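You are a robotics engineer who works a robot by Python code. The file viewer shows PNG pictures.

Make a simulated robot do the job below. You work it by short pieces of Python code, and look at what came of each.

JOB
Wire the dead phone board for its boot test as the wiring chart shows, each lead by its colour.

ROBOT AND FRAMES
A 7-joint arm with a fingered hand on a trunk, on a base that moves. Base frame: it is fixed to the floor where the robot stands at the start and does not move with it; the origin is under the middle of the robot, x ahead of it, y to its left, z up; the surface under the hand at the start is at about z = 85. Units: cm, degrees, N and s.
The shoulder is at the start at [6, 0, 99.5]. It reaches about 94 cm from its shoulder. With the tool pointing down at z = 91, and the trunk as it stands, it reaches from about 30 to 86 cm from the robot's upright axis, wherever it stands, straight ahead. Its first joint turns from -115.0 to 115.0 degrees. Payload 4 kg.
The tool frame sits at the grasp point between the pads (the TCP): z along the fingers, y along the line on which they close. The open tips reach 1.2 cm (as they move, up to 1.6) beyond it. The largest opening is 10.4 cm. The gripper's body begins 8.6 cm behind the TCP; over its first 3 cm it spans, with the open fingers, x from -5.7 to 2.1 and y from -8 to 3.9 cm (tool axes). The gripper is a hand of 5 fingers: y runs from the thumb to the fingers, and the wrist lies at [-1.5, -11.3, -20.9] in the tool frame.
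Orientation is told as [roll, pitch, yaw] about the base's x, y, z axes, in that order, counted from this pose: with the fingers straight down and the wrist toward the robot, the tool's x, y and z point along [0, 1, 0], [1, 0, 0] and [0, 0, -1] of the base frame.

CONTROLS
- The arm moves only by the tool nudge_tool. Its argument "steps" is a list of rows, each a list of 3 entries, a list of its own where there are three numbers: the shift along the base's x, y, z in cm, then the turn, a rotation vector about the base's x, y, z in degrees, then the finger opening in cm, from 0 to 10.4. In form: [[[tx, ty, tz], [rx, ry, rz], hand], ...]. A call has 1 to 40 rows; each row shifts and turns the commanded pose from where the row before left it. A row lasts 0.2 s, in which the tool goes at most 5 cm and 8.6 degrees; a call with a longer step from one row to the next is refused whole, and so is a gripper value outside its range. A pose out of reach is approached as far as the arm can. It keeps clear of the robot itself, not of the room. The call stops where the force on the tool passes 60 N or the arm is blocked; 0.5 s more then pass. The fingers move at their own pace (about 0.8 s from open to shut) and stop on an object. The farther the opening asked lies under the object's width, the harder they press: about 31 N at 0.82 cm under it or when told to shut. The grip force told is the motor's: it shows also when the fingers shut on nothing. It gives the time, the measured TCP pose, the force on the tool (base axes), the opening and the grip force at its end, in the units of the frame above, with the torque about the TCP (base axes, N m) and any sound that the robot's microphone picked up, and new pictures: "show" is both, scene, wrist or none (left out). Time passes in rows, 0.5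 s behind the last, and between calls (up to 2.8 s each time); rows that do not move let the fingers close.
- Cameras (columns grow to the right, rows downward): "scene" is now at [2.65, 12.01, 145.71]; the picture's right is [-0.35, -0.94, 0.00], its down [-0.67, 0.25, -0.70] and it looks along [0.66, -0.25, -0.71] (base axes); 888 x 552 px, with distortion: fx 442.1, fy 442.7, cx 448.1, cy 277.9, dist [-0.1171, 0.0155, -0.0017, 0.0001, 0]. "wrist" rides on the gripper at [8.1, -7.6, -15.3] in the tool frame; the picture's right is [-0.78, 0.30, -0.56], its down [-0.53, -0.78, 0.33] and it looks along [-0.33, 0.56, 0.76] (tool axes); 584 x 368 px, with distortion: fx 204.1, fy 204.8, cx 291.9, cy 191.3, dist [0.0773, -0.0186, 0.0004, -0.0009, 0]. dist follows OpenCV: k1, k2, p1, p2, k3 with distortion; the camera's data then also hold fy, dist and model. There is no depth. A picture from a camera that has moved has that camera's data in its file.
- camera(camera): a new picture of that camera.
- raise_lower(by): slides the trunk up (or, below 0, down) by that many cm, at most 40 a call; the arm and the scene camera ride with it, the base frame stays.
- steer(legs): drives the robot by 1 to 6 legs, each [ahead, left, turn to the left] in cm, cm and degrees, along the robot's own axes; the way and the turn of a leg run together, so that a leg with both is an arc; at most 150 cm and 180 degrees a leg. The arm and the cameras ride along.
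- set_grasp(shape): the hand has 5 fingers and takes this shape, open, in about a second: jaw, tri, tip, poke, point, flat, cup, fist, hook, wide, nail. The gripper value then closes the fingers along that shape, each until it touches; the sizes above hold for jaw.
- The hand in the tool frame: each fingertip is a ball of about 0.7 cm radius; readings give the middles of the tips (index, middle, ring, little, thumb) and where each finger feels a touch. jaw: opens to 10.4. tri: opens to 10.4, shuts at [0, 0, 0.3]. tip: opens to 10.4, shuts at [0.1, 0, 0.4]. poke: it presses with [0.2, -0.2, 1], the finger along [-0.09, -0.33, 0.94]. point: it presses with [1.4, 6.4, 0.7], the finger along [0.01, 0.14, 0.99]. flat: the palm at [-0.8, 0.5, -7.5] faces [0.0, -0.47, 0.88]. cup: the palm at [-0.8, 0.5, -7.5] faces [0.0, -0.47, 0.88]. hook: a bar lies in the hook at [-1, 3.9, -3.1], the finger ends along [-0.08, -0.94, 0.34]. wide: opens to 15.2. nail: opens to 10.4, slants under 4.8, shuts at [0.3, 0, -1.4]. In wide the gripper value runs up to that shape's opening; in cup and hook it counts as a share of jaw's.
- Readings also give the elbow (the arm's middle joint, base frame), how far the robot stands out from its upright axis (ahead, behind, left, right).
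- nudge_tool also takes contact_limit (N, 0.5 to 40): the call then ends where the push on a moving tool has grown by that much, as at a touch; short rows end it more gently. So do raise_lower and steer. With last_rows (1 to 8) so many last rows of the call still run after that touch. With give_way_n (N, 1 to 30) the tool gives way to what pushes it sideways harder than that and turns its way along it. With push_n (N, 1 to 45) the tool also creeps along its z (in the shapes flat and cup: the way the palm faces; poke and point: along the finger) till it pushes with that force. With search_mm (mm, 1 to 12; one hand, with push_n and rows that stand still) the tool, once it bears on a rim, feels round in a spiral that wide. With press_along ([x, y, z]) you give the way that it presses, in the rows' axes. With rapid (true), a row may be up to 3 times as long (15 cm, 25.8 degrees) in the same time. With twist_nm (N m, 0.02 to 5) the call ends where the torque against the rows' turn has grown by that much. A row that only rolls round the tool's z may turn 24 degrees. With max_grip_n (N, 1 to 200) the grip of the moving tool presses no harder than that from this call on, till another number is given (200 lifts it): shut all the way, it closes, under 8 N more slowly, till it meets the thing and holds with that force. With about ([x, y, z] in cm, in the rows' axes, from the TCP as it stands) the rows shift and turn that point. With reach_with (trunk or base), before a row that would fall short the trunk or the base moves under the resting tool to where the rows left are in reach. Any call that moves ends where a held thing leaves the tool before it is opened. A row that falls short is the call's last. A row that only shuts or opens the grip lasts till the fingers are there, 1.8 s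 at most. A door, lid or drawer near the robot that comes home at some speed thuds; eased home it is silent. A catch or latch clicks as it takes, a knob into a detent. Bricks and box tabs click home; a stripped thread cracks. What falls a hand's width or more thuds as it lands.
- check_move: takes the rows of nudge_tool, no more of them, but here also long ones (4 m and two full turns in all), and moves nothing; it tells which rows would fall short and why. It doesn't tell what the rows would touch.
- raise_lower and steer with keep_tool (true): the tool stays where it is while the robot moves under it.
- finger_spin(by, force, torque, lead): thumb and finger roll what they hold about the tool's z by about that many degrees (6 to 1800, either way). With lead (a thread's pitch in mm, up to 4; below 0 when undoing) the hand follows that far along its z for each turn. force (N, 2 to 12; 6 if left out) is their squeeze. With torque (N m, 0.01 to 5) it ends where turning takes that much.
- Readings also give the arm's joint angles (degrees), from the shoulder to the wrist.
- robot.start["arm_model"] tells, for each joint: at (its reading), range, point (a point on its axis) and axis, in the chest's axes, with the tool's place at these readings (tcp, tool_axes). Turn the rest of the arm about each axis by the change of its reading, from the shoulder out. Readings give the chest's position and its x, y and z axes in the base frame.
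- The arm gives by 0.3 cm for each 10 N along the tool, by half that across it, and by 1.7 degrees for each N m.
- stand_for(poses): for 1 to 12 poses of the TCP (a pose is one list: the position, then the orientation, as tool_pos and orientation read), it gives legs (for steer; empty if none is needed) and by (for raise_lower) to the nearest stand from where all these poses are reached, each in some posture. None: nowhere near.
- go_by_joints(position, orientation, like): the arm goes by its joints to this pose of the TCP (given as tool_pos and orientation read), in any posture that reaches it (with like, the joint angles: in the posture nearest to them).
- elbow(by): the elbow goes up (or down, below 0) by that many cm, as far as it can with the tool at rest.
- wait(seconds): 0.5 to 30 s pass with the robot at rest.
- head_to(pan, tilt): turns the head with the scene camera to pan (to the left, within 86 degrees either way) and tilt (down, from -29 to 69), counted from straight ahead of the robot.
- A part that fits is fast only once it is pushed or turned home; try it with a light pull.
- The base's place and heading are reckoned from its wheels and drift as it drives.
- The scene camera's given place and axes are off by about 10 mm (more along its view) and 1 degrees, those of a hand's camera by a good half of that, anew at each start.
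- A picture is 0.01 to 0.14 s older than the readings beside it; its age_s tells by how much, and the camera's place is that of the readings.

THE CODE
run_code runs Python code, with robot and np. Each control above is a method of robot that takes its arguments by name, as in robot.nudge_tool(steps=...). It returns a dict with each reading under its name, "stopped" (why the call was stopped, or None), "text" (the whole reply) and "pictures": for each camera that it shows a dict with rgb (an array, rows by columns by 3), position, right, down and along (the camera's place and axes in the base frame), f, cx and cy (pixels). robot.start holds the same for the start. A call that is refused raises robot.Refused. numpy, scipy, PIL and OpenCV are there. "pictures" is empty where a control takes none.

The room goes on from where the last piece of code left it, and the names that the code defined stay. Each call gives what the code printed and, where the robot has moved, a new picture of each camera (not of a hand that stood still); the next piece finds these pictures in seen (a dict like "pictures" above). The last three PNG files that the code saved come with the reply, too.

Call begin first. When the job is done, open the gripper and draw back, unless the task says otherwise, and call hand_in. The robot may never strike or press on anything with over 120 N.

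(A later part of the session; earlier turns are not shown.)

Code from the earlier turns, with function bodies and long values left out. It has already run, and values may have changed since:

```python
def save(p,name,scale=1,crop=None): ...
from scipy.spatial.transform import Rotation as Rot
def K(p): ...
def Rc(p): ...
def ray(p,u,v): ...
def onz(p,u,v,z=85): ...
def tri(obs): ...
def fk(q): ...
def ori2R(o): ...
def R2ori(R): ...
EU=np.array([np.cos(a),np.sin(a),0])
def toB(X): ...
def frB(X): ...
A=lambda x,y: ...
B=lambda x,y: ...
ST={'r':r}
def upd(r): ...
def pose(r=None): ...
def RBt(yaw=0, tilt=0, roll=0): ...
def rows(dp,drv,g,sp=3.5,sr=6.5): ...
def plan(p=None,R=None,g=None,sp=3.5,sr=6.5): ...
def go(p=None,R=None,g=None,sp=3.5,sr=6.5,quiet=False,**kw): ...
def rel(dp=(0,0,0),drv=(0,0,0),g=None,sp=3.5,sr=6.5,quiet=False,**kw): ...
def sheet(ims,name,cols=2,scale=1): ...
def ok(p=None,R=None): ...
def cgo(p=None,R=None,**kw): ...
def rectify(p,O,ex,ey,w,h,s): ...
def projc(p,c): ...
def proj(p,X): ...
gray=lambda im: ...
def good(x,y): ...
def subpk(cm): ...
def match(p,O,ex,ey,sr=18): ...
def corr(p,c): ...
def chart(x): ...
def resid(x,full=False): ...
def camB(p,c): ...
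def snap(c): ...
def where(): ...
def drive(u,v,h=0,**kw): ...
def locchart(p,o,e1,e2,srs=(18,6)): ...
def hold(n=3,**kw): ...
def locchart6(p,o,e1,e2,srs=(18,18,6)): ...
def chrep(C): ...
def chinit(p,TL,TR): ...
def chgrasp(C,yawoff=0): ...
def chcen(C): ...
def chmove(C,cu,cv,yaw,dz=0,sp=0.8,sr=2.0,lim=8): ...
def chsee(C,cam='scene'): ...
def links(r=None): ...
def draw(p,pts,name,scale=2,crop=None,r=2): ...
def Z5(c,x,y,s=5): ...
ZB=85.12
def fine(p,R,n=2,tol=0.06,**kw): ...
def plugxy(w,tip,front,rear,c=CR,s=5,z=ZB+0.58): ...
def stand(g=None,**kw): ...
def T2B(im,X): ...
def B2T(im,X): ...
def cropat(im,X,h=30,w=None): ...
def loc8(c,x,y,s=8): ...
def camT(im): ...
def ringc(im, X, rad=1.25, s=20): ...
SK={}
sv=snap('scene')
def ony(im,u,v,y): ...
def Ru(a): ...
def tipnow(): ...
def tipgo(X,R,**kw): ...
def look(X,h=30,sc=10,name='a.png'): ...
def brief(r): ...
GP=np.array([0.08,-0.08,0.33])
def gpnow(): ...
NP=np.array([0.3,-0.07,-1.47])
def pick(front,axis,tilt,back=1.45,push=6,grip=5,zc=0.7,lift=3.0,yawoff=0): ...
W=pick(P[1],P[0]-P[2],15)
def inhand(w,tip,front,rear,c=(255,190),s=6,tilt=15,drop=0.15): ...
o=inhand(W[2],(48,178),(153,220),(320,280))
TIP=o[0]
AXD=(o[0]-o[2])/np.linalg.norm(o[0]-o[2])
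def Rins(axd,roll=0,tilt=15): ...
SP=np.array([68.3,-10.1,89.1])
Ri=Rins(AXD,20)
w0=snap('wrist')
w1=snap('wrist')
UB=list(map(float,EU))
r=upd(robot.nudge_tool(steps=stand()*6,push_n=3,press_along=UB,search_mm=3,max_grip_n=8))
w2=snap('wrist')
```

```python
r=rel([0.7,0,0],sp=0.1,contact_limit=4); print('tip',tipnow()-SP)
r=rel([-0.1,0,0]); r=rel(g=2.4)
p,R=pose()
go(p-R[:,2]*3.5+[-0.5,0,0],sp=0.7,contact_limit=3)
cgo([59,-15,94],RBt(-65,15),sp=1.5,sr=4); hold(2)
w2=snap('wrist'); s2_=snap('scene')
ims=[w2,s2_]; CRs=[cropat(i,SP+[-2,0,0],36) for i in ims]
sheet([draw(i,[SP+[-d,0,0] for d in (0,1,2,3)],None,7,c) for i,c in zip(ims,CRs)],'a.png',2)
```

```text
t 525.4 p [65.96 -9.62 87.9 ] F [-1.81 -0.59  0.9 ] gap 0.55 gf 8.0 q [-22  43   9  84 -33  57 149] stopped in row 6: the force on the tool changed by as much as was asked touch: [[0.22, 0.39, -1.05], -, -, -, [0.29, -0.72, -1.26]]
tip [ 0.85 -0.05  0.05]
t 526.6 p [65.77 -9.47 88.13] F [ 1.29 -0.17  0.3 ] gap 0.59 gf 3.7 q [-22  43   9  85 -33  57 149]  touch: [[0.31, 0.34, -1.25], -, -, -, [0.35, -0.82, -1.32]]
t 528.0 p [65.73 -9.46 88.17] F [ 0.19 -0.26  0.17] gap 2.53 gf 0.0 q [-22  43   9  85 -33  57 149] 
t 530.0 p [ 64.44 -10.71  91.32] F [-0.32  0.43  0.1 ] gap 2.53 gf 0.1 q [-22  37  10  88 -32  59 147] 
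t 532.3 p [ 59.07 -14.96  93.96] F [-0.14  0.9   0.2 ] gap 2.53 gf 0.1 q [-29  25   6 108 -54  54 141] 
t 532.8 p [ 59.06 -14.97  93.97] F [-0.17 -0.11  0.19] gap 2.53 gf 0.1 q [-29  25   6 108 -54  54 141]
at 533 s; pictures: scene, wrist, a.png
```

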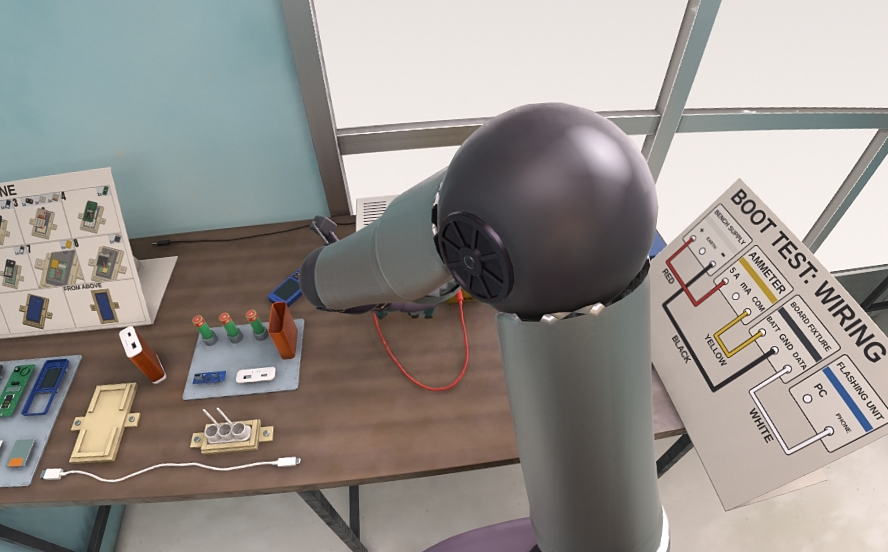

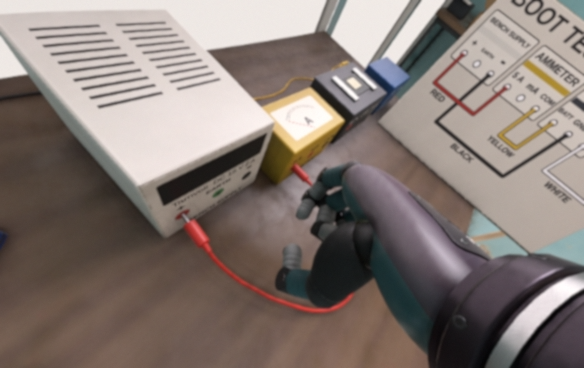

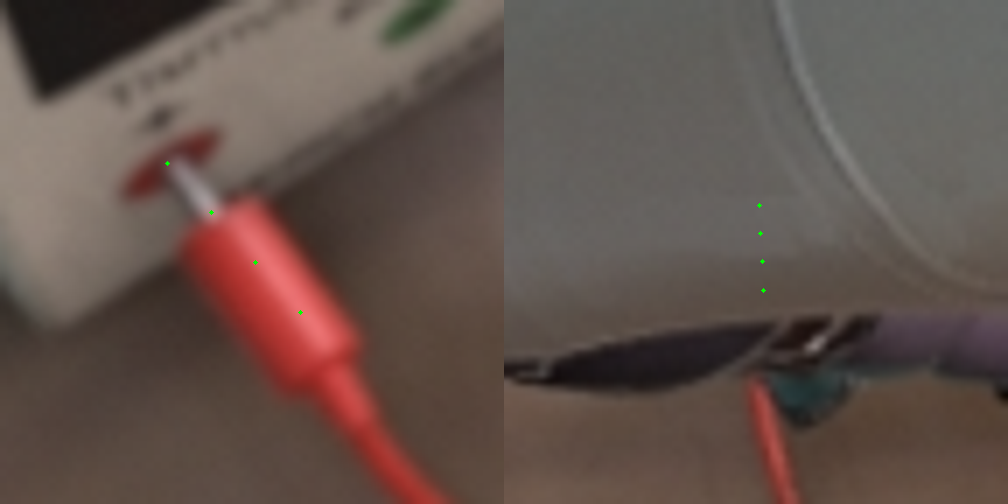

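```python
def seat1(S,R,off=(-2.72,0,-0.2),opening=2.6,pre=None):
    if pre is not None: cgo(pre,R,sp=1.5,sr=4,quiet=True)
    if ST['r']['shape']!='tip':
        upd(robot.set_grasp(shape='tip'))
    rel(g=opening,quiet=True); hold(3)
    mid=S+np.array(off)
    cgo(mid-R[:,2]*3.2-R@GP,R,sp=1.5,sr=4,quiet=True)
    go(mid-R@GP,R,sp=0.5,contact_limit=2.5)
    fine(mid-R@GP,R); print(gpnow()-S, 'elbow',links()[3])
    w=snap('wrist'); save(draw(w,[S,mid,gpnow()],None,8,(245,195,325,275)),'a.png'); return w
def seat2(S,grip=15,maxF=19,depth=-1.0):
    r=rel(g=0,max_grip_n=grip); hold(2)
    d=S-gpnow(); r=rel([0,d[1],d[2]],quiet=True)
    WS=[snap('wrist')]; snapd=False
    for i in range(9):
        d=S-gpnow()
        r=rel([0.3,0.5*d[1],0.5*d[2]],sp=0.12,contact_limit=14,quiet=True); F=toB(r['wrist_force']); print('   ',gpnow()-S,F,r['finger_gap'],'SNAP' if 'heard' in r['text'] else '',r['stopped'] or '')
        if 'heard' in r['text']: snapd=True; print([l for l in r['text'].split('\n') if 'heard' in l]); break
        if r['stopped'] or F[0]<-maxF or (gpnow()-S)[0]>depth: break
    WS.append(snap('wrist'))
    for i in range(10):
        if toB(ST['r']['wrist_force'])[0]>(1.5 if snapd else -1.5): break
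        rel([-0.2 if toB(ST['r']['wrist_force'])[0]<-3 else -0.12,0,0],sp=0.12,quiet=True)
    r=hold(2); print('eased',gpnow()-S)
    sheet([draw(i,[S],None,6,(250,200,325,270)) for i in WS],'a.png',2)
    return snapd
SP=SP+[0,-0.05,0]
Ri=Ru(12)@RBt(-90,25)
w=seat1(SP,Ri,pre=[59,-14,97])
```

```text
t 538.7 p [ 58.81 -13.97  96.97] F [ 0.12  0.18 -0.06] gap 2.48 gf 0.1 q [-31  23   4 104 -42  59 160] 
t 542.3 p [ 65.37 -10.29  89.28] F [-0.47 -0.95 -0.1 ] gap 2.48 gf 0.0 q [-31  41   4  91 -46  55 164] 
t 543.4 p [ 65.51 -10.42  89.  ] F [ 0.99  0.16 -0.4 ] gap 2.48 gf 0.0 q [-31  41   4  91 -45  55 163] 
[-2.58 -0.14 -0.34] elbow [ 34.07 -18.24 132.77]
at 543 s; pictures: scene, wrist, a.png
```

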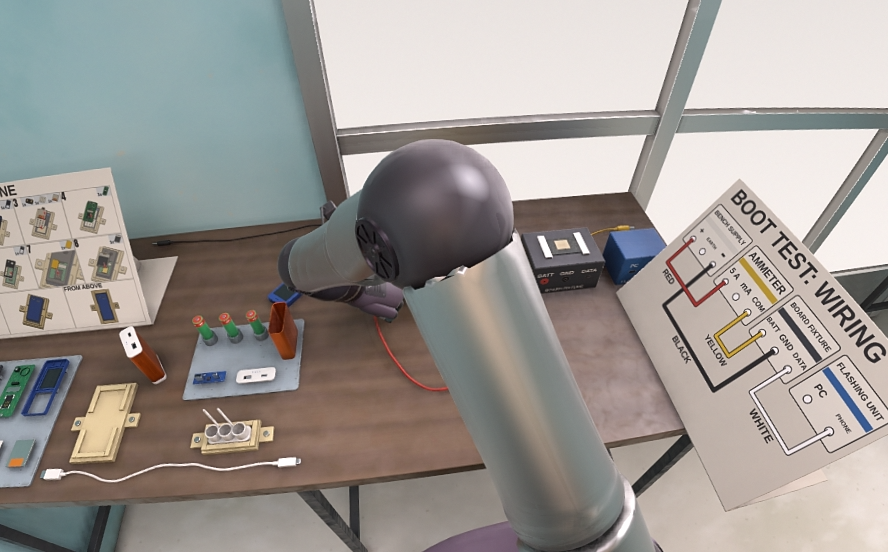

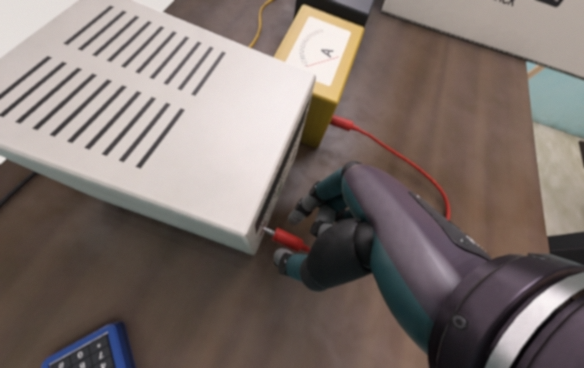

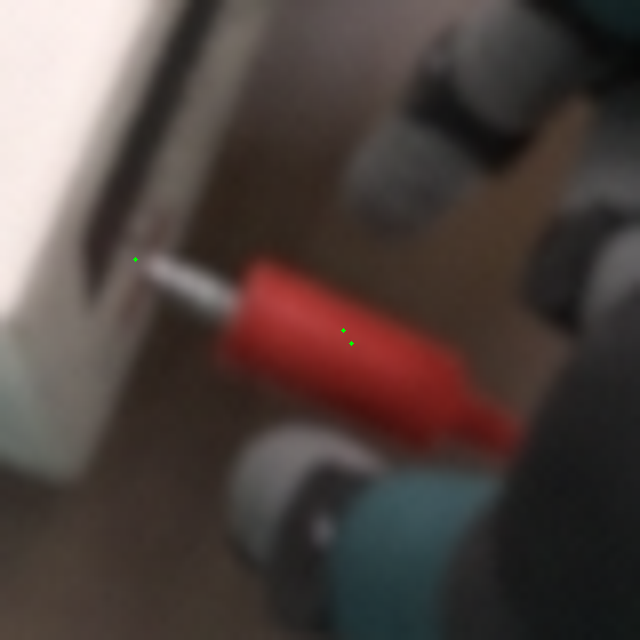

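```python
rel([-0.1,0.12,0.05]); print(gpnow()-SP)
okp=seat2(SP)
```

```text
t 543.9 p [ 65.5  -10.38  89.12] F [ 0.24  0.27 -0.3 ] gap 2.48 gf 0.0 q [-31  41   4  91 -45  56 163] 
[-2.59 -0.1  -0.22]
t 545.5 p [ 65.5  -10.39  89.1 ] F [-0.29 -0.03  0.07] gap 0.61 gf 15.1 q [-31  41   4  91 -45  56 163]  touch: [[0.13, 0.49, 0.4], -, -, -, [0.15, -0.62, 0.12]]
t 546.4 p [ 65.49 -10.39  89.1 ] F [ 0.02 -0.28  0.01] gap 0.61 gf 15.2 q [-31  41   4  91 -45  56 163]  touch: [[0.03, 0.52, 0.29], -, -, -, [0.05, -0.69, 0.14]]
    [-2.54  0.13  0.02] [-4.49 -1.41 -1.6 ] 0.57  
    [-2.3   0.06  0.04] [-5.72 -0.29 -1.6 ] 0.58  
    [-2.13  0.08 -0.07] [-8.66 -0.15 -1.4 ] 0.58  
    [-1.95  0.01  0.03] [-11.77   1.82  -2.5 ] 0.5  
    [-1.64  0.16  0.02] [-12.4    1.44  -4.  ] 0.48  
    [-1.41 -0.07 -0.25] [-11.53   3.23  -5.3 ] 0.45  
    [-1.16  0.11 -0.26] [-10.89   1.64  -9.  ] 0.42  
    [-0.83  0.19 -0.19] [-11.72   4.31 -10.9 ] 0.42  
t 557.8 p [ 66.87 -10.12  89.15] F [ -0.89   2.16 -13.38] gap 0.39 gf 14.9 q [-29  42   5  88 -45  56 161]  touch: [[0.2, 0.46, 0.09], -, -, -, [0.22, -0.64, 0.12]]
eased [-1.22  0.17 -0.2 ]
at 558 s; pictures: scene, wrist, a.png
```

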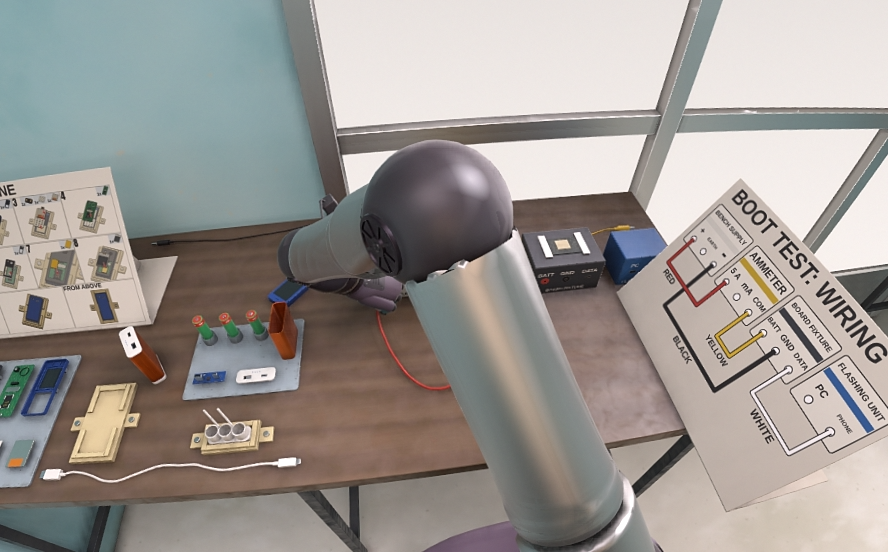

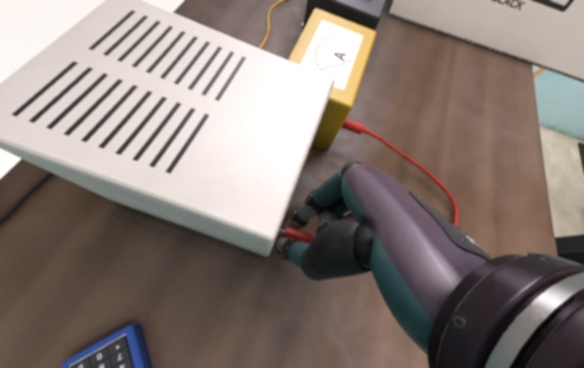

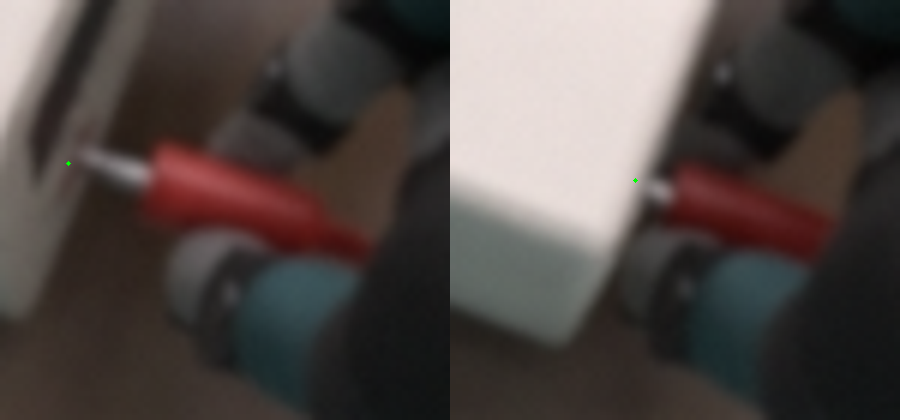

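```python
def relieve(n=4,tol=1.5,axes=(1,1,1)):
    for i in range(n):
        r=upd(robot.nudge_tool(steps=stand()*2)); F=toB(r['mean force'])*np.array(axes)
        if np.linalg.norm(F)<tol: break
        rel(np.clip(F*0.025,-0.3,0.3),quiet=True)
    brief(ST['r'])
relieve()
r=rel(g=2.6); hold(2)
p,R=pose()
mid=SP+[-2.8,0,-0.1]
go(mid-R@GP,R,sp=0.5,contact_limit=2.5); print(gpnow()-SP)
w=snap('wrist'); save(draw(w,[SP,mid,gpnow()],None,8,(245,195,325,275)),'a.png')
```

```text
t 562.0 p [ 66.87 -10.    88.78] F [-0.68  1.78 -4.3 ] gap 0.51 gf 15.0 q [-29  43   5  88 -46  56 162]  touch: [[0.36, 0.56, -0.09], -, -, -, [0.31, -0.46, -0.09]]
t 564.1 p [ 66.85 -10.    88.77] F [-0.26  0.13 -1.23] gap 2.62 gf 0.0 q [-30  43   5  88 -46  56 162] 
t 564.6 p [ 66.85 -10.    88.77] F [-0.22 -0.11 -0.17] gap 2.6 gf 0.0 q [-30  43   5  88 -46  56 162] 
t 565.8 p [ 65.25 -10.41  89.42] F [-0.46  1.33  0.8 ] gap 2.6 gf 0.2 q [-30  40   4  91 -46  56 163] 
[-2.84 -0.12  0.08]
at 566 s; pictures: scene, wrist, a.png
```

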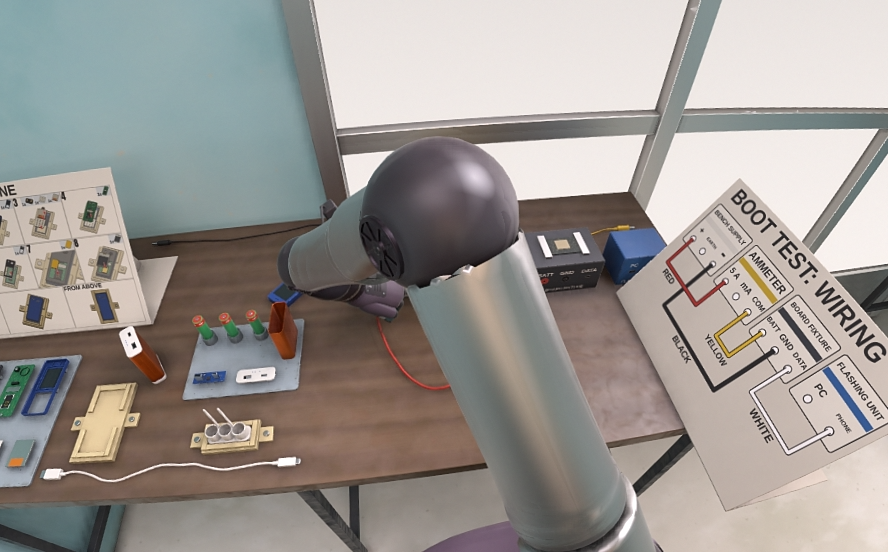

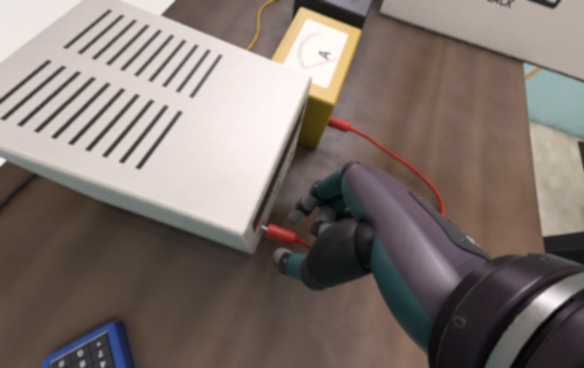

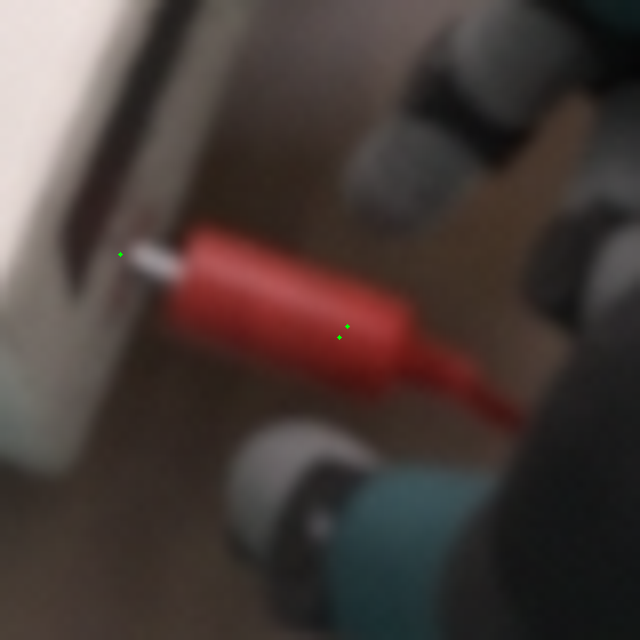

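```python
def seat2(S,grip=20,maxF=22,depth=-0.9,level=0):
    r=rel(g=0,max_grip_n=grip); r=hold(2)
    if level: r=rel([0,0,level],quiet=True)
    WS=[snap('wrist')]; snapd=False; F=np.zeros(3)
    for i in range(9):
        lat=np.clip(F*0.015,-0.1,0.1)*(np.abs(F)>1.5)
        r=rel([0.33,lat[1],lat[2]],sp=0.17,contact_limit=14,quiet=True); F=toB(r['wrist_force']); print('   ',gpnow()-S,F,r['finger_gap'],r['stopped'] or '')
        if 'heard' in r['text']: snapd=True; print([l for l in r['text'].split('\n') if 'heard' in l]); break
        if r['stopped'] or F[0]<-maxF or (gpnow()-S)[0]>depth: break
    WS.append(snap('wrist'))
    for i in range(10):
        F=toB(ST['r']['wrist_force'])
        if F[0]>(1.5 if snapd else -1.5): break
        lat=np.clip(F*0.015,-0.1,0.1)*(np.abs(F)>1.5)
        rel([-0.25 if F[0]<-4 else -0.13,lat[1],lat[2]],sp=0.13,quiet=True)
    r=hold(2); print('eased',gpnow()-S)
    sheet([draw(i,[S],None,6,(250,200,325,270)) for i in WS],'a.png',2)
    return snapd
rel([0.45,0,0]); print(gpnow()-SP)
okp=seat2(SP)
```

```text
t 566.5 p [ 65.72 -10.52  89.22] F [-0.41 -0.01  0.5 ] gap 2.6 gf 0.0 q [-30  41   4  90 -46  56 162] 
[-2.37 -0.23 -0.12]
t 568.1 p [ 65.54 -10.46  89.07] F [-0.26  0.05 -0.1 ] gap 0.71 gf 17.0 q [-30  41   4  90 -45  56 162]  touch: [[1.24, 0.25, 0.31], -, -, -, [0.24, -0.85, 0.01]]
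t 568.9 p [ 65.75 -10.32  88.98] F [ 1.13  0.54 -0.14] gap 0.61 gf 20.4 q [-30  41   4  90 -46  56 162]  touch: [[0.13, 0.32, 0.16], -, -, -, [0.1, -0.7, -0.05]]
    [-2.24 -0.05 -0.18] [-5.21  0.88  0.5 ] 0.7 
    [-2.07  0.04 -0.27] [-9.35  0.5   0.3 ] 0.63 
    [-1.88 -0.14 -0.29] [-13.39   1.69   1.  ] 0.62 
    [-1.7   0.12 -0.36] [-15.31   1.9   -2.9 ] 0.6 
    [-1.36  0.14 -0.39] [-14.27   3.01  -2.4 ] 0.55 
    [-1.06  0.39 -0.62] [-11.38   4.61  -2.6 ] 0.57 
    [-0.76  0.48 -0.59] [-15.44   6.22  -3.3 ] 0.57 
t 578.2 p [67.26 -9.9  88.73] F [ 0.06  2.74 -1.69] gap 0.55 gf 20.2 q [-30  43   4  87 -45  56 161]  touch: [[0.29, 0.29, -0.15], -, -, -, [-0.1, -0.78, -0.57]]
eased [-0.83  0.38 -0.62]
at 578 s; pictures: scene, wrist, a.png
```

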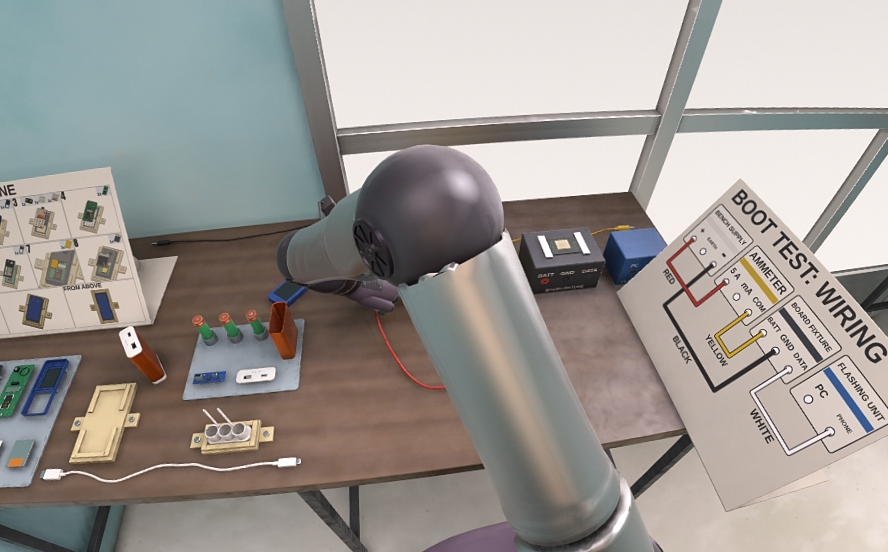

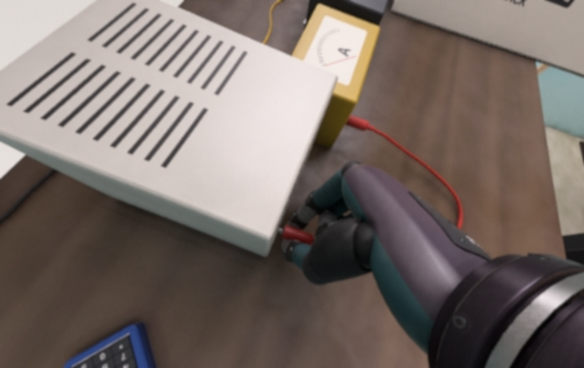

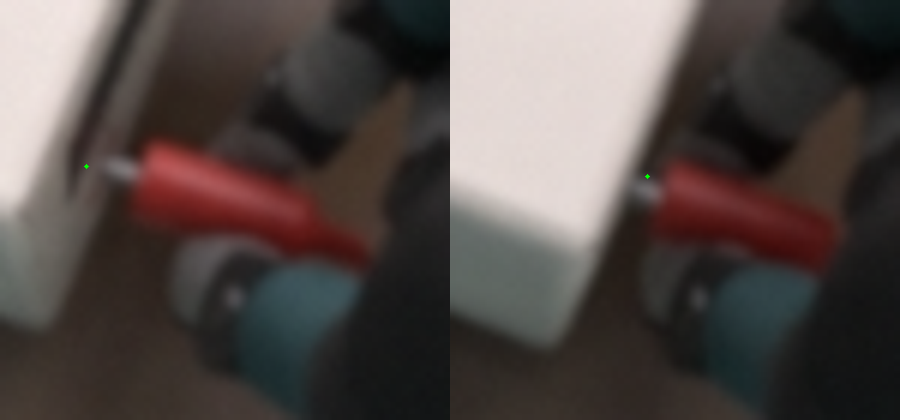

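```python
r=rel(g=2.6); hold(2)
p,R=pose()
go(p-R[:,2]*3.5+[-0.7,0,0],sp=0.7,contact_limit=3)
cgo([60,-12,95],RBt(-85,20),sp=1.5,sr=4); hold(2); wa=snap('wrist')
cgo([58,-22,94],RBt(-60,12),sp=1.5,sr=4); hold(2); wb=snap('wrist')
cgo([57,-32,94],RBt(-35,10),sp=1.5,sr=4); hold(2); wc=snap('wrist'); s=snap('scene')
ims=[wa,wb,wc,s]; CRs=[cropat(i,SP+[-1.7,0,0],30) for i in ims]
sheet([draw(i,[SP+[-d,0,0] for d in (0,1,2,3)],None,8,c) for i,c in zip(ims,CRs)],'a.png',2)
```

```text
t 579.6 p [67.27 -9.96 89.04] F [ 0.03  1.13 -2.46] gap 2.72 gf 0.1 q [-30  43   4  87 -45  56 161] 
t 580.2 p [67.27 -9.95 89.03] F [0.32 0.24 0.15] gap 2.72 gf 0.1 q [-30  43   4  87 -45  56 161] 
t 582.2 p [ 65.1  -10.64  92.19] F [ 0.44 -0.09  0.  ] gap 2.72 gf 0.0 q [-30  37   4  91 -44  58 160] 
t 583.7 p [ 60.   -11.91  95.02] F [ 1.04  0.38 -0.3 ] gap 2.72 gf 0.1 q [-34  32   5  96 -48  69 156] 
t 584.1 p [ 60.01 -11.91  95.03] F [ 0.3   0.55 -0.25] gap 2.72 gf 0.0 q [-34  32   5  96 -48  69 156] 
t 586.0 p [ 58.09 -22.04  93.94] F [-0.04  0.92  1.  ] gap 2.72 gf 0.0 q [-22  20   3 116 -57  45 131] 
t 586.4 p [ 58.11 -22.01  93.96] F [-0.13  0.17  0.27] gap 2.72 gf 0.0 q [-22  20   3 116 -57  45 131] 
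t 588.3 p [ 56.71 -32.11  94.15] F [ 0.41  0.01 -0.6 ] gap 2.72 gf 0.0 q [ -4  12  -4 127 -66  14 100] 
t 588.7 p [ 56.73 -32.08  94.16] F [ 0.19 -0.2   0.02] gap 2.72 gf 0.1 q [ -4  12  -4 127 -66  14 100]
at 589 s; pictures: scene, wrist, a.png
```

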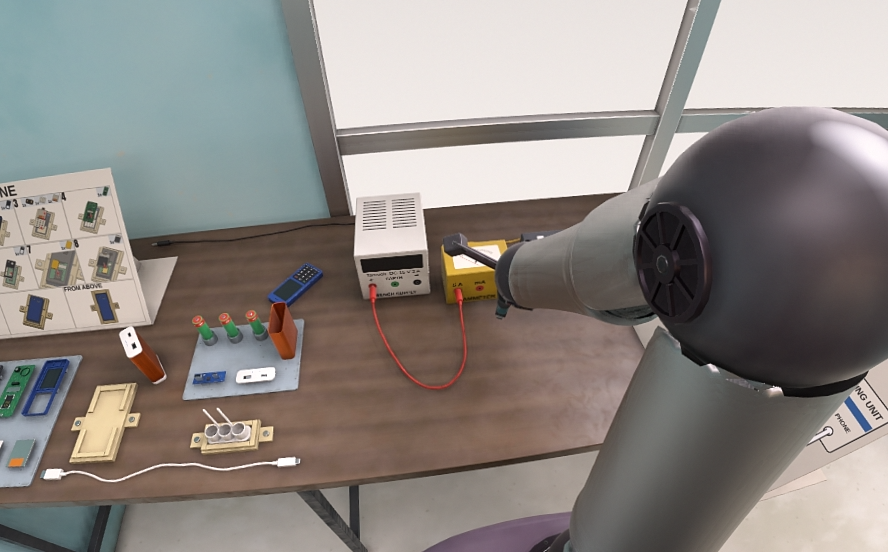

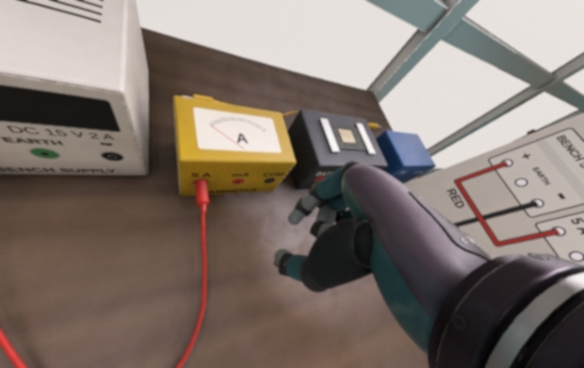

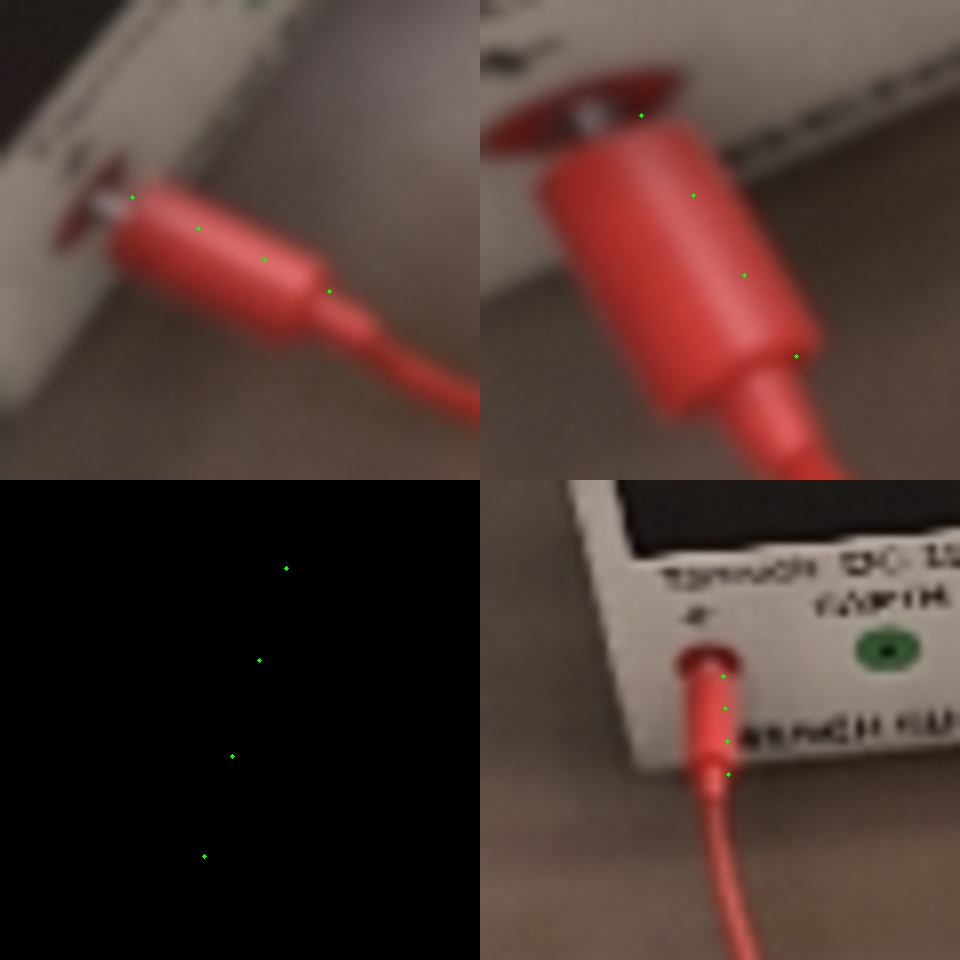

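```python
def tri3(pts,ims,CRs,s=8): return tri([(i,*loc8(c,*p,s)) for i,c,p in zip(ims,CRs,pts) if p is not None])
Sn,e=tri3([(90,205),(103,110),None,(229,183)],ims,CRs); print(Sn,e,Sn-SP)
Rn,e=tri3([(300,308),(265,378),None,(232,282)],ims,CRs); print(Rn,e,Rn-Sn)
Fn,e=tri3([(130,220),(135,157),None,None],ims,CRs); print(Fn,e,Fn-Sn)
for n in('E','-','mA','COM'):
    X=SK[n]; print(n,[np.round(ringc(i,X)[0]-X,2) for i in (s,wc,sv)])
```

```text
[68.65 -9.82 89.17] [0.4, 1.0, 0.2] [0.35 0.33 0.07]
[65.42 -9.78 89.33] [0.9, 1.7, 0.4] [-3.23  0.04  0.15]
[68.09 -9.85 89.04] [0.6, 0.8] [-0.56 -0.03 -0.13]
E [array([0.  , 0.25, 0.28]), array([ 0.  , -0.02,  0.67]), array([ 0.  , -0.02, -0.1 ])]
- [array([0.  , 0.28, 0.2 ]), array([0.  , 0.08, 0.61]), array([ 0.  , -0.01, -0.05])]
mA [array([ 0.  ,  0.  , -0.06]), array([ 0.  , -0.06,  0.26]), array([ 0.  , -0.32,  0.17])]
COM [array([ 0.  ,  0.03, -0.07]), array([ 0.  , -0.09,  0.22]), array([ 0.  ,  0.02, -0.02])]
at 589 s; pictures: none, as the robot has not moved
```

```python
SP=np.array([68.65,-9.81,89.18])
Ri=Ru(5)@RBt(-90,22)
cgo([58,-20,96],RBt(-70,15),sp=1.5,sr=4)
w=seat1(SP,Ri,off=(-4.15,0,0.0),opening=2.4)
```

```text
t 591.2 p [ 58.08 -20.08  95.97] F [-0.02 -0.32  0.1 ] gap 2.72 gf 0.0 q [-24  20   5 112 -53  54 139] 
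t 592.8 p [ 58.07 -20.09  96.  ] F [ 0.13 -0.08 -0.19] gap 2.38 gf 0.0 q [-24  20   5 112 -53  54 139] 
t 596.6 p [64.33 -9.84 89.4 ] F [-0.5  -0.45 -0.1 ] gap 2.38 gf 0.1 q [-33  43   4  88 -45  64 161] 
t 597.7 p [64.26 -9.82 89.44] F [ 0.31  0.39 -0.3 ] gap 2.38 gf 0.1 q [-34  43   4  88 -46  64 161] 
[-4.19  0.09 -0.01] elbow [ 34.24 -16.8  131.69]
at 598 s; pictures: scene, wrist, a.png
```

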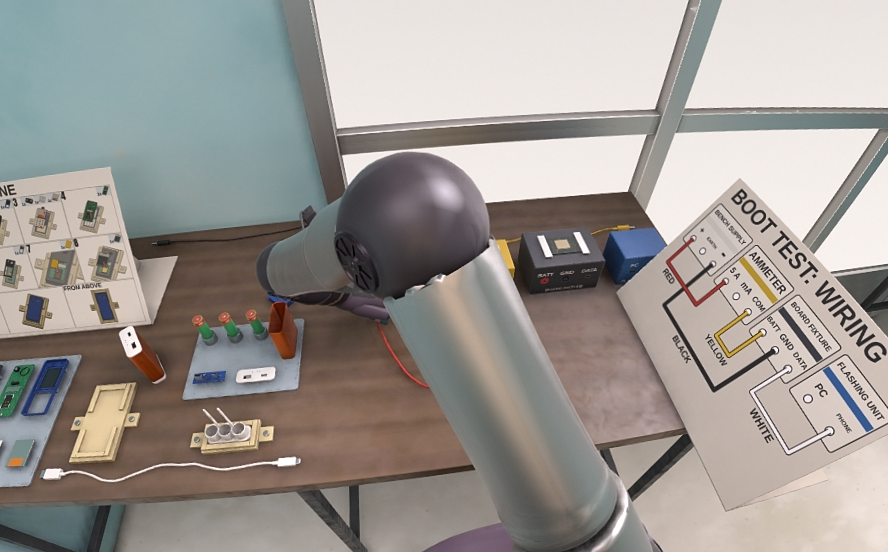

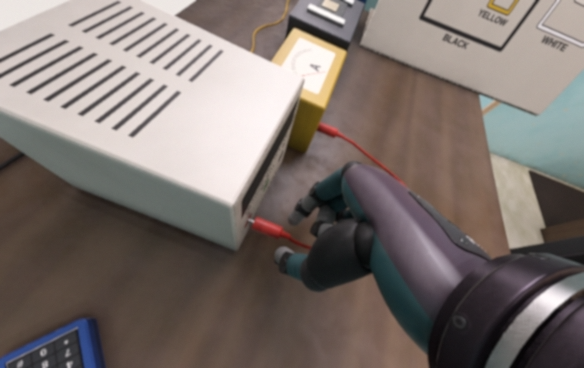

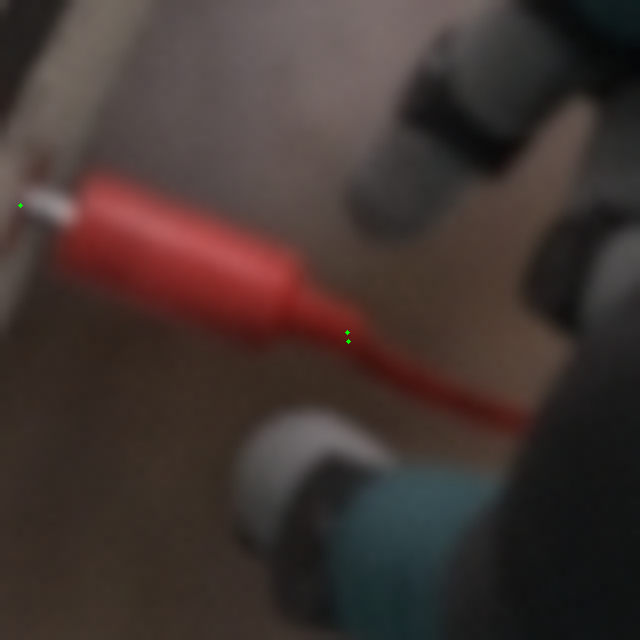

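```python
r=rel(g=0.25,max_grip_n=25); hold(2)
def pushsh(S,maxF=19,n=8,step=0.3,depth=-2.7):
    WS=[snap('wrist')]; snapd=False
    for i in range(n):
        r=rel([step,0,0],sp=0.15,contact_limit=14,quiet=True); F=toB(r['wrist_force']); print('   ',gpnow()-S,F,r['finger_gap'],r['gripper_force'],r['stopped'] or '')
        WS.append(snap('wrist'))
        if 'heard' in r['text']: snapd=True; print([l for l in r['text'].split('\n') if 'heard' in l]); break
        if r['stopped'] or F[0]<-maxF or (gpnow()-S)[0]>depth: break
    r=rel([-1.0,0,0],sp=0.25); print(gpnow()-S)
    sheet([draw(i,[S],None,5,(240,200,320,270)) for i in WS[-8:]],'a.png',4)
    return snapd
okp=pushsh(SP)
```

```text
t 598.9 p [64.25 -9.78 89.45] F [-0.13  0.12 -0.15] gap 0.16 gf 0.1 q [-34  43   4  88 -46  64 161]  touch: [-, -, -, -, [0.05, -0.29, 0.19]]
t 599.4 p [64.26 -9.78 89.44] F [ 0.3   1.09 -0.01] gap 0.27 gf 0.1 q [-34  43   4  88 -46  64 161]  touch: [-, -, -, -, [0.1, -0.29, 0.19]]
    [-3.96 -0.01  0.  ] [-0.86  0.91  0.9 ] 0.27 0.1 
    [-3.7   0.06  0.06] [-3.97 -0.24 -1.2 ] 0.33 0.0 
    [-3.48  0.03 -0.01] [-6.73  0.37  0.1 ] 0.26 0.0 
    [-3.19  0.18 -0.09] [-7.73  1.03 -1.1 ] 0.1 0.0 
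    [-3.08  0.11 -0.08] [-9.15  0.14 -0.3 ] 0.3 0.0 
    [-2.91  0.1  -0.09] [-11.15   2.19  -2.7 ] 0.23 0.0 
['heard: snap']
t 606.5 p [65.08 -9.75 89.13] F [-1.    3.35 -2.2 ] gap 0.26 gf 0.1 q [-32  44   5  86 -46  64 160]  touch: [[0.29, 0.31, 0.09], -, -, -, [0.83, -0.35, 0.25]]
[-3.37  0.17 -0.32]
at 606 s; pictures: scene, wrist, a.png
```

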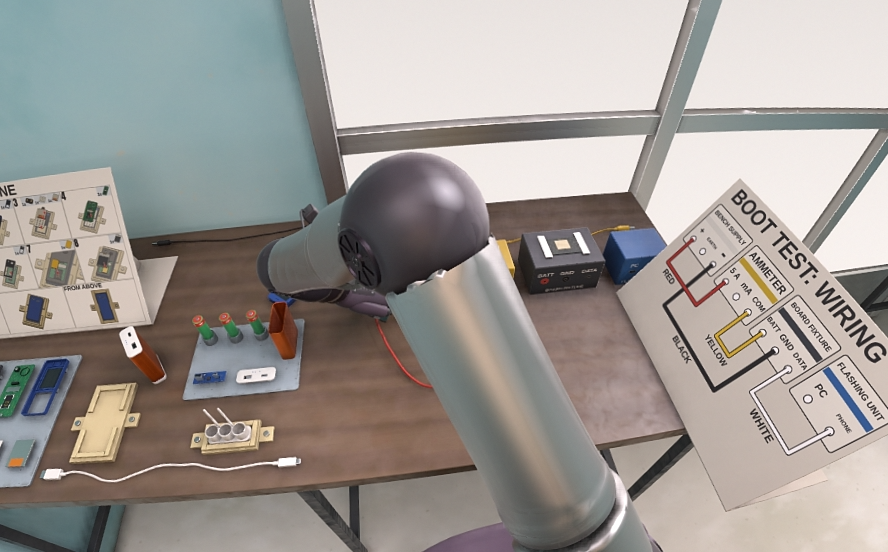

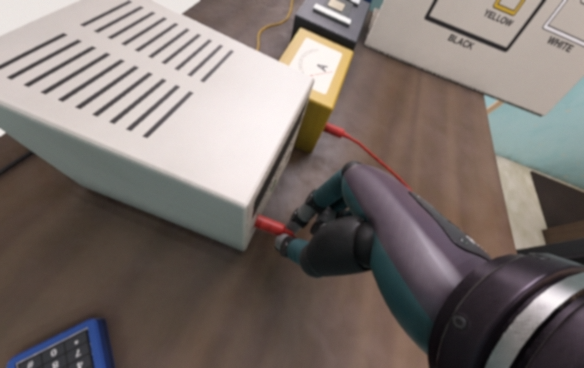

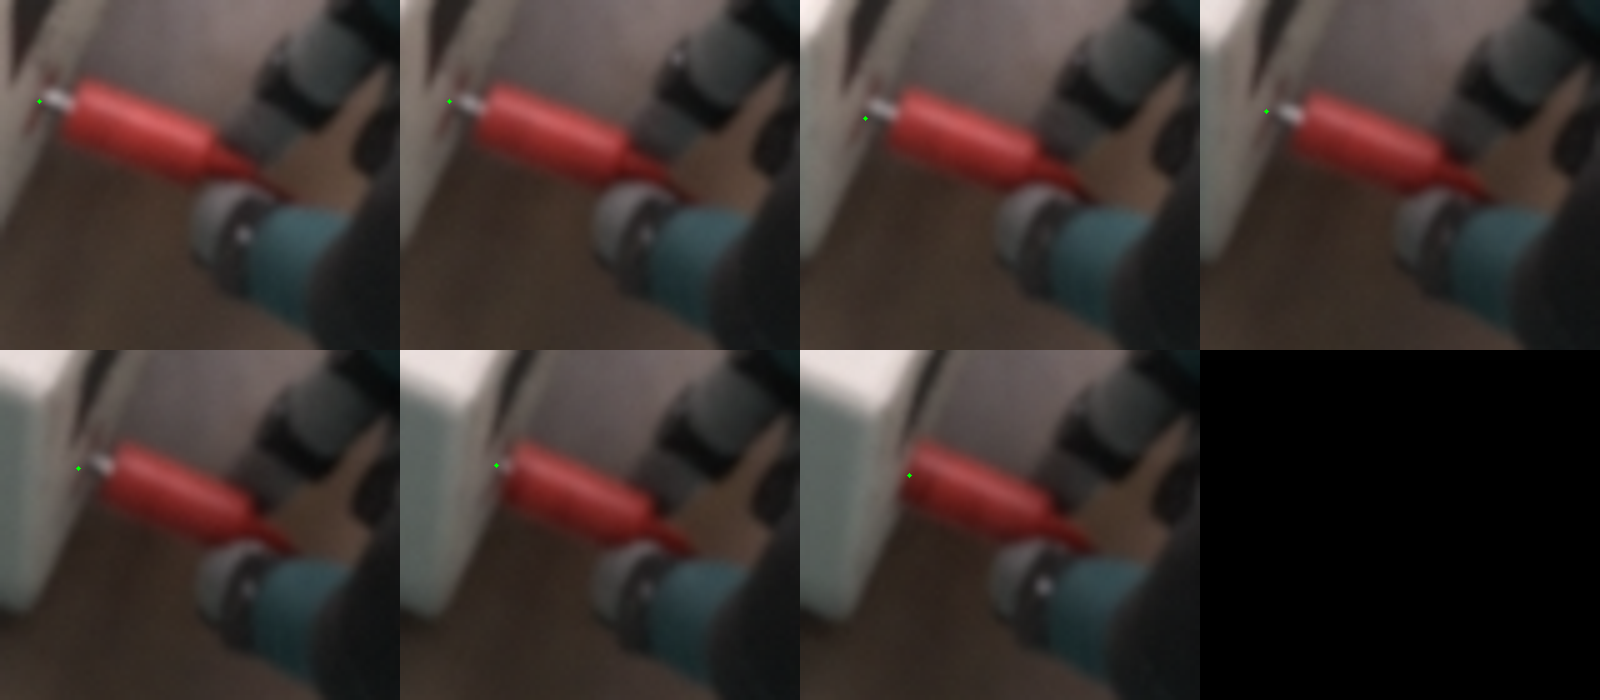

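```python
r=rel(g=2.4); 
p,R=pose()
go(p-R[:,2]*4+[-0.7,0,0],sp=0.7,contact_limit=3)
cgo([58,-20,96],RBt(-60,12),sp=1.5,sr=4); hold(1); wb=snap('wrist')
cgo([60,-32,108],RBt(-10,15),sp=2.5,sr=6)
s=snap('scene')
sheet([draw(i,[],None,6,cropat(i,SP+[-1.7,0,0],40)) for i in (wb,s)],'a.png',2)
r=upd(robot.raise_lower(by=9))
r=upd(robot.set_grasp(shape='nail')); rel(g=2.3)
drive(17,-30,0,contact_limit=10)
print(ST['r']['chest position'])
cgo([79,-32,100],RBt(0,20),sp=2.5); hold(1)
w=snap('wrist')
```

```text
t 608.2 p [65.12 -9.58 89.24] F [ 0.16  0.61 -0.42] gap 2.4 gf 0.1 q [-33  44   5  86 -46  65 160] 
t 610.5 p [ 62.63 -10.    93.02] F [0.06 0.53 0.3 ] gap 2.37 gf 0.2 q [-33  38   5  90 -45  67 159] 
t 612.7 p [ 58.34 -20.14  96.09] F [-0.06  0.61 -0.3 ] gap 2.37 gf 0.0 q [-23  19   5 113 -54  49 128] 
t 612.9 p [ 58.34 -20.11  96.08] F [0.22 0.05 0.23] gap 2.37 gf 0.0 q [-23  19   5 113 -54  49 128] 
t 615.2 p [ 60.05 -32.11 108.07] F [-0.45  0.5  -0.2 ] gap 2.37 gf 0.0 q [ 14   3   3 110  25  32 -14] 
t 620.0 p [ 60.   -32.09 117.06] F [-0.08  0.31  0.03] gap 2.33 gf 0.0 q [ 15   3   3 110  25  32 -13] 
base (array([ 17.15, -30.16]), -0.1999999999999993) None
[8.85, -33.54, 115.1]
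t 624.6 p [ 78.98 -32.06  99.94] F [-0.19 -0.05 -0.6 ] gap 2.33 gf 0.1 q [ 28  37  19  99  49  18 -52] 
t 625.2 p [ 78.99 -32.05  99.95] F [-0.11 -0.14 -0.24] gap 2.33 gf 0.0 q [ 28  37  19  99  49  19 -52]
at 625 s; pictures: scene, wrist, a.png
```

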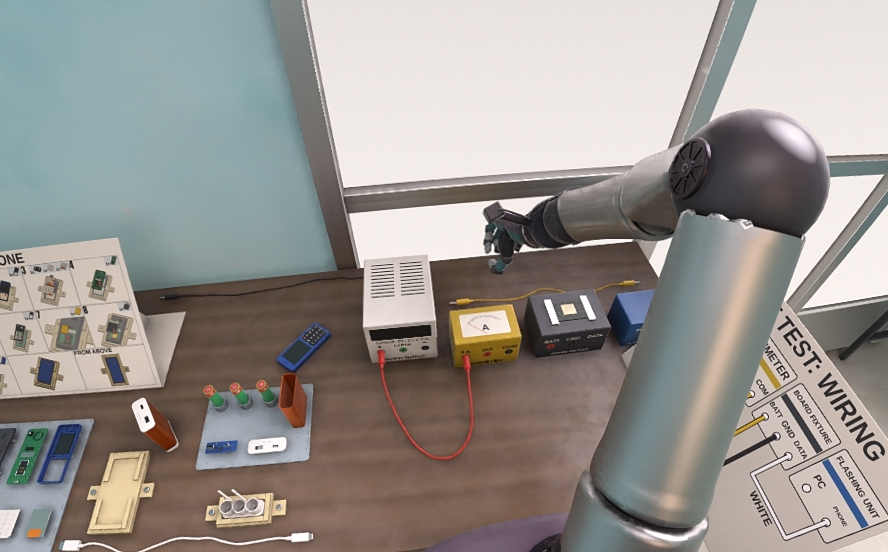

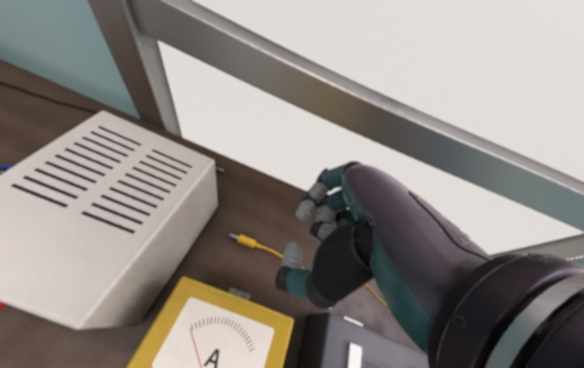

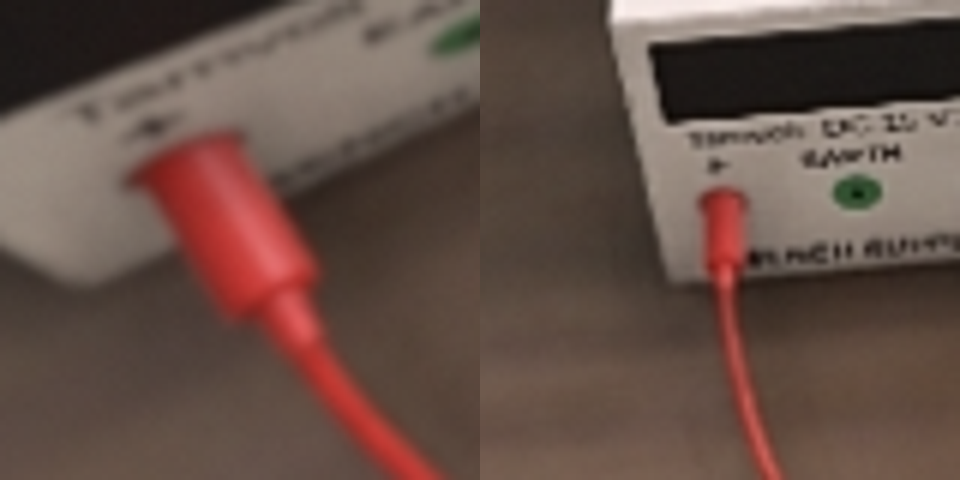

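```python
a=onz(w,230,235,85.72); b=onz(w,256,246,85.72); print(a,b, 'ammeter back',onz(w,186,277,93.3),onz(w,294,318,93.3),'supply side',onz(w,218,207,ZB))
yaw=np.degrees(np.arctan2(*(a-b)[1::-1]))-90; print(yaw)
R=RBt(yaw,20)
cgo(b*0.7+a*0.3+[0,0,3.5]-R@NP,R,sp=1,contact_limit=3); hold(2); print(links())
w=snap('wrist'); CR=cropat(w,(a+b)/2,40)
save(draw(w,[a,b],None,8,CR),'a.png')
```

```text
[ 81.24 -25.17  85.72] [ 81.11 -29.52  85.72] ammeter back [ 73.46 -24.16  93.3 ] [ 73.38 -36.03  93.3 ] supply side [ 85.01 -21.26  85.12]
-1.731642036715229
t 631.0 p [ 81.24 -27.88  87.92] F [-0.42  0.41 -0.3 ] gap 2.33 gf 0.2 q [ 32  59  34  95  48  -2 -62] 
t 631.4 p [ 81.25 -27.87  87.93] F [ 0.11  0.21 -0.39] gap 2.33 gf 0.0 q [ 32  59  34  95  48  -2 -62] 
[[ 23.22 -30.15 105.21]
 [ 23.23 -30.15 115.21]
 [ 30.85 -34.96 120.61]
 [ 48.62 -46.17 133.21]
 [ 55.32 -42.96 124.84]
 [ 69.57 -36.13 107.04]
 [ 73.85 -34.34 101.79]]
at 631 s; pictures: scene, wrist, a.png
```

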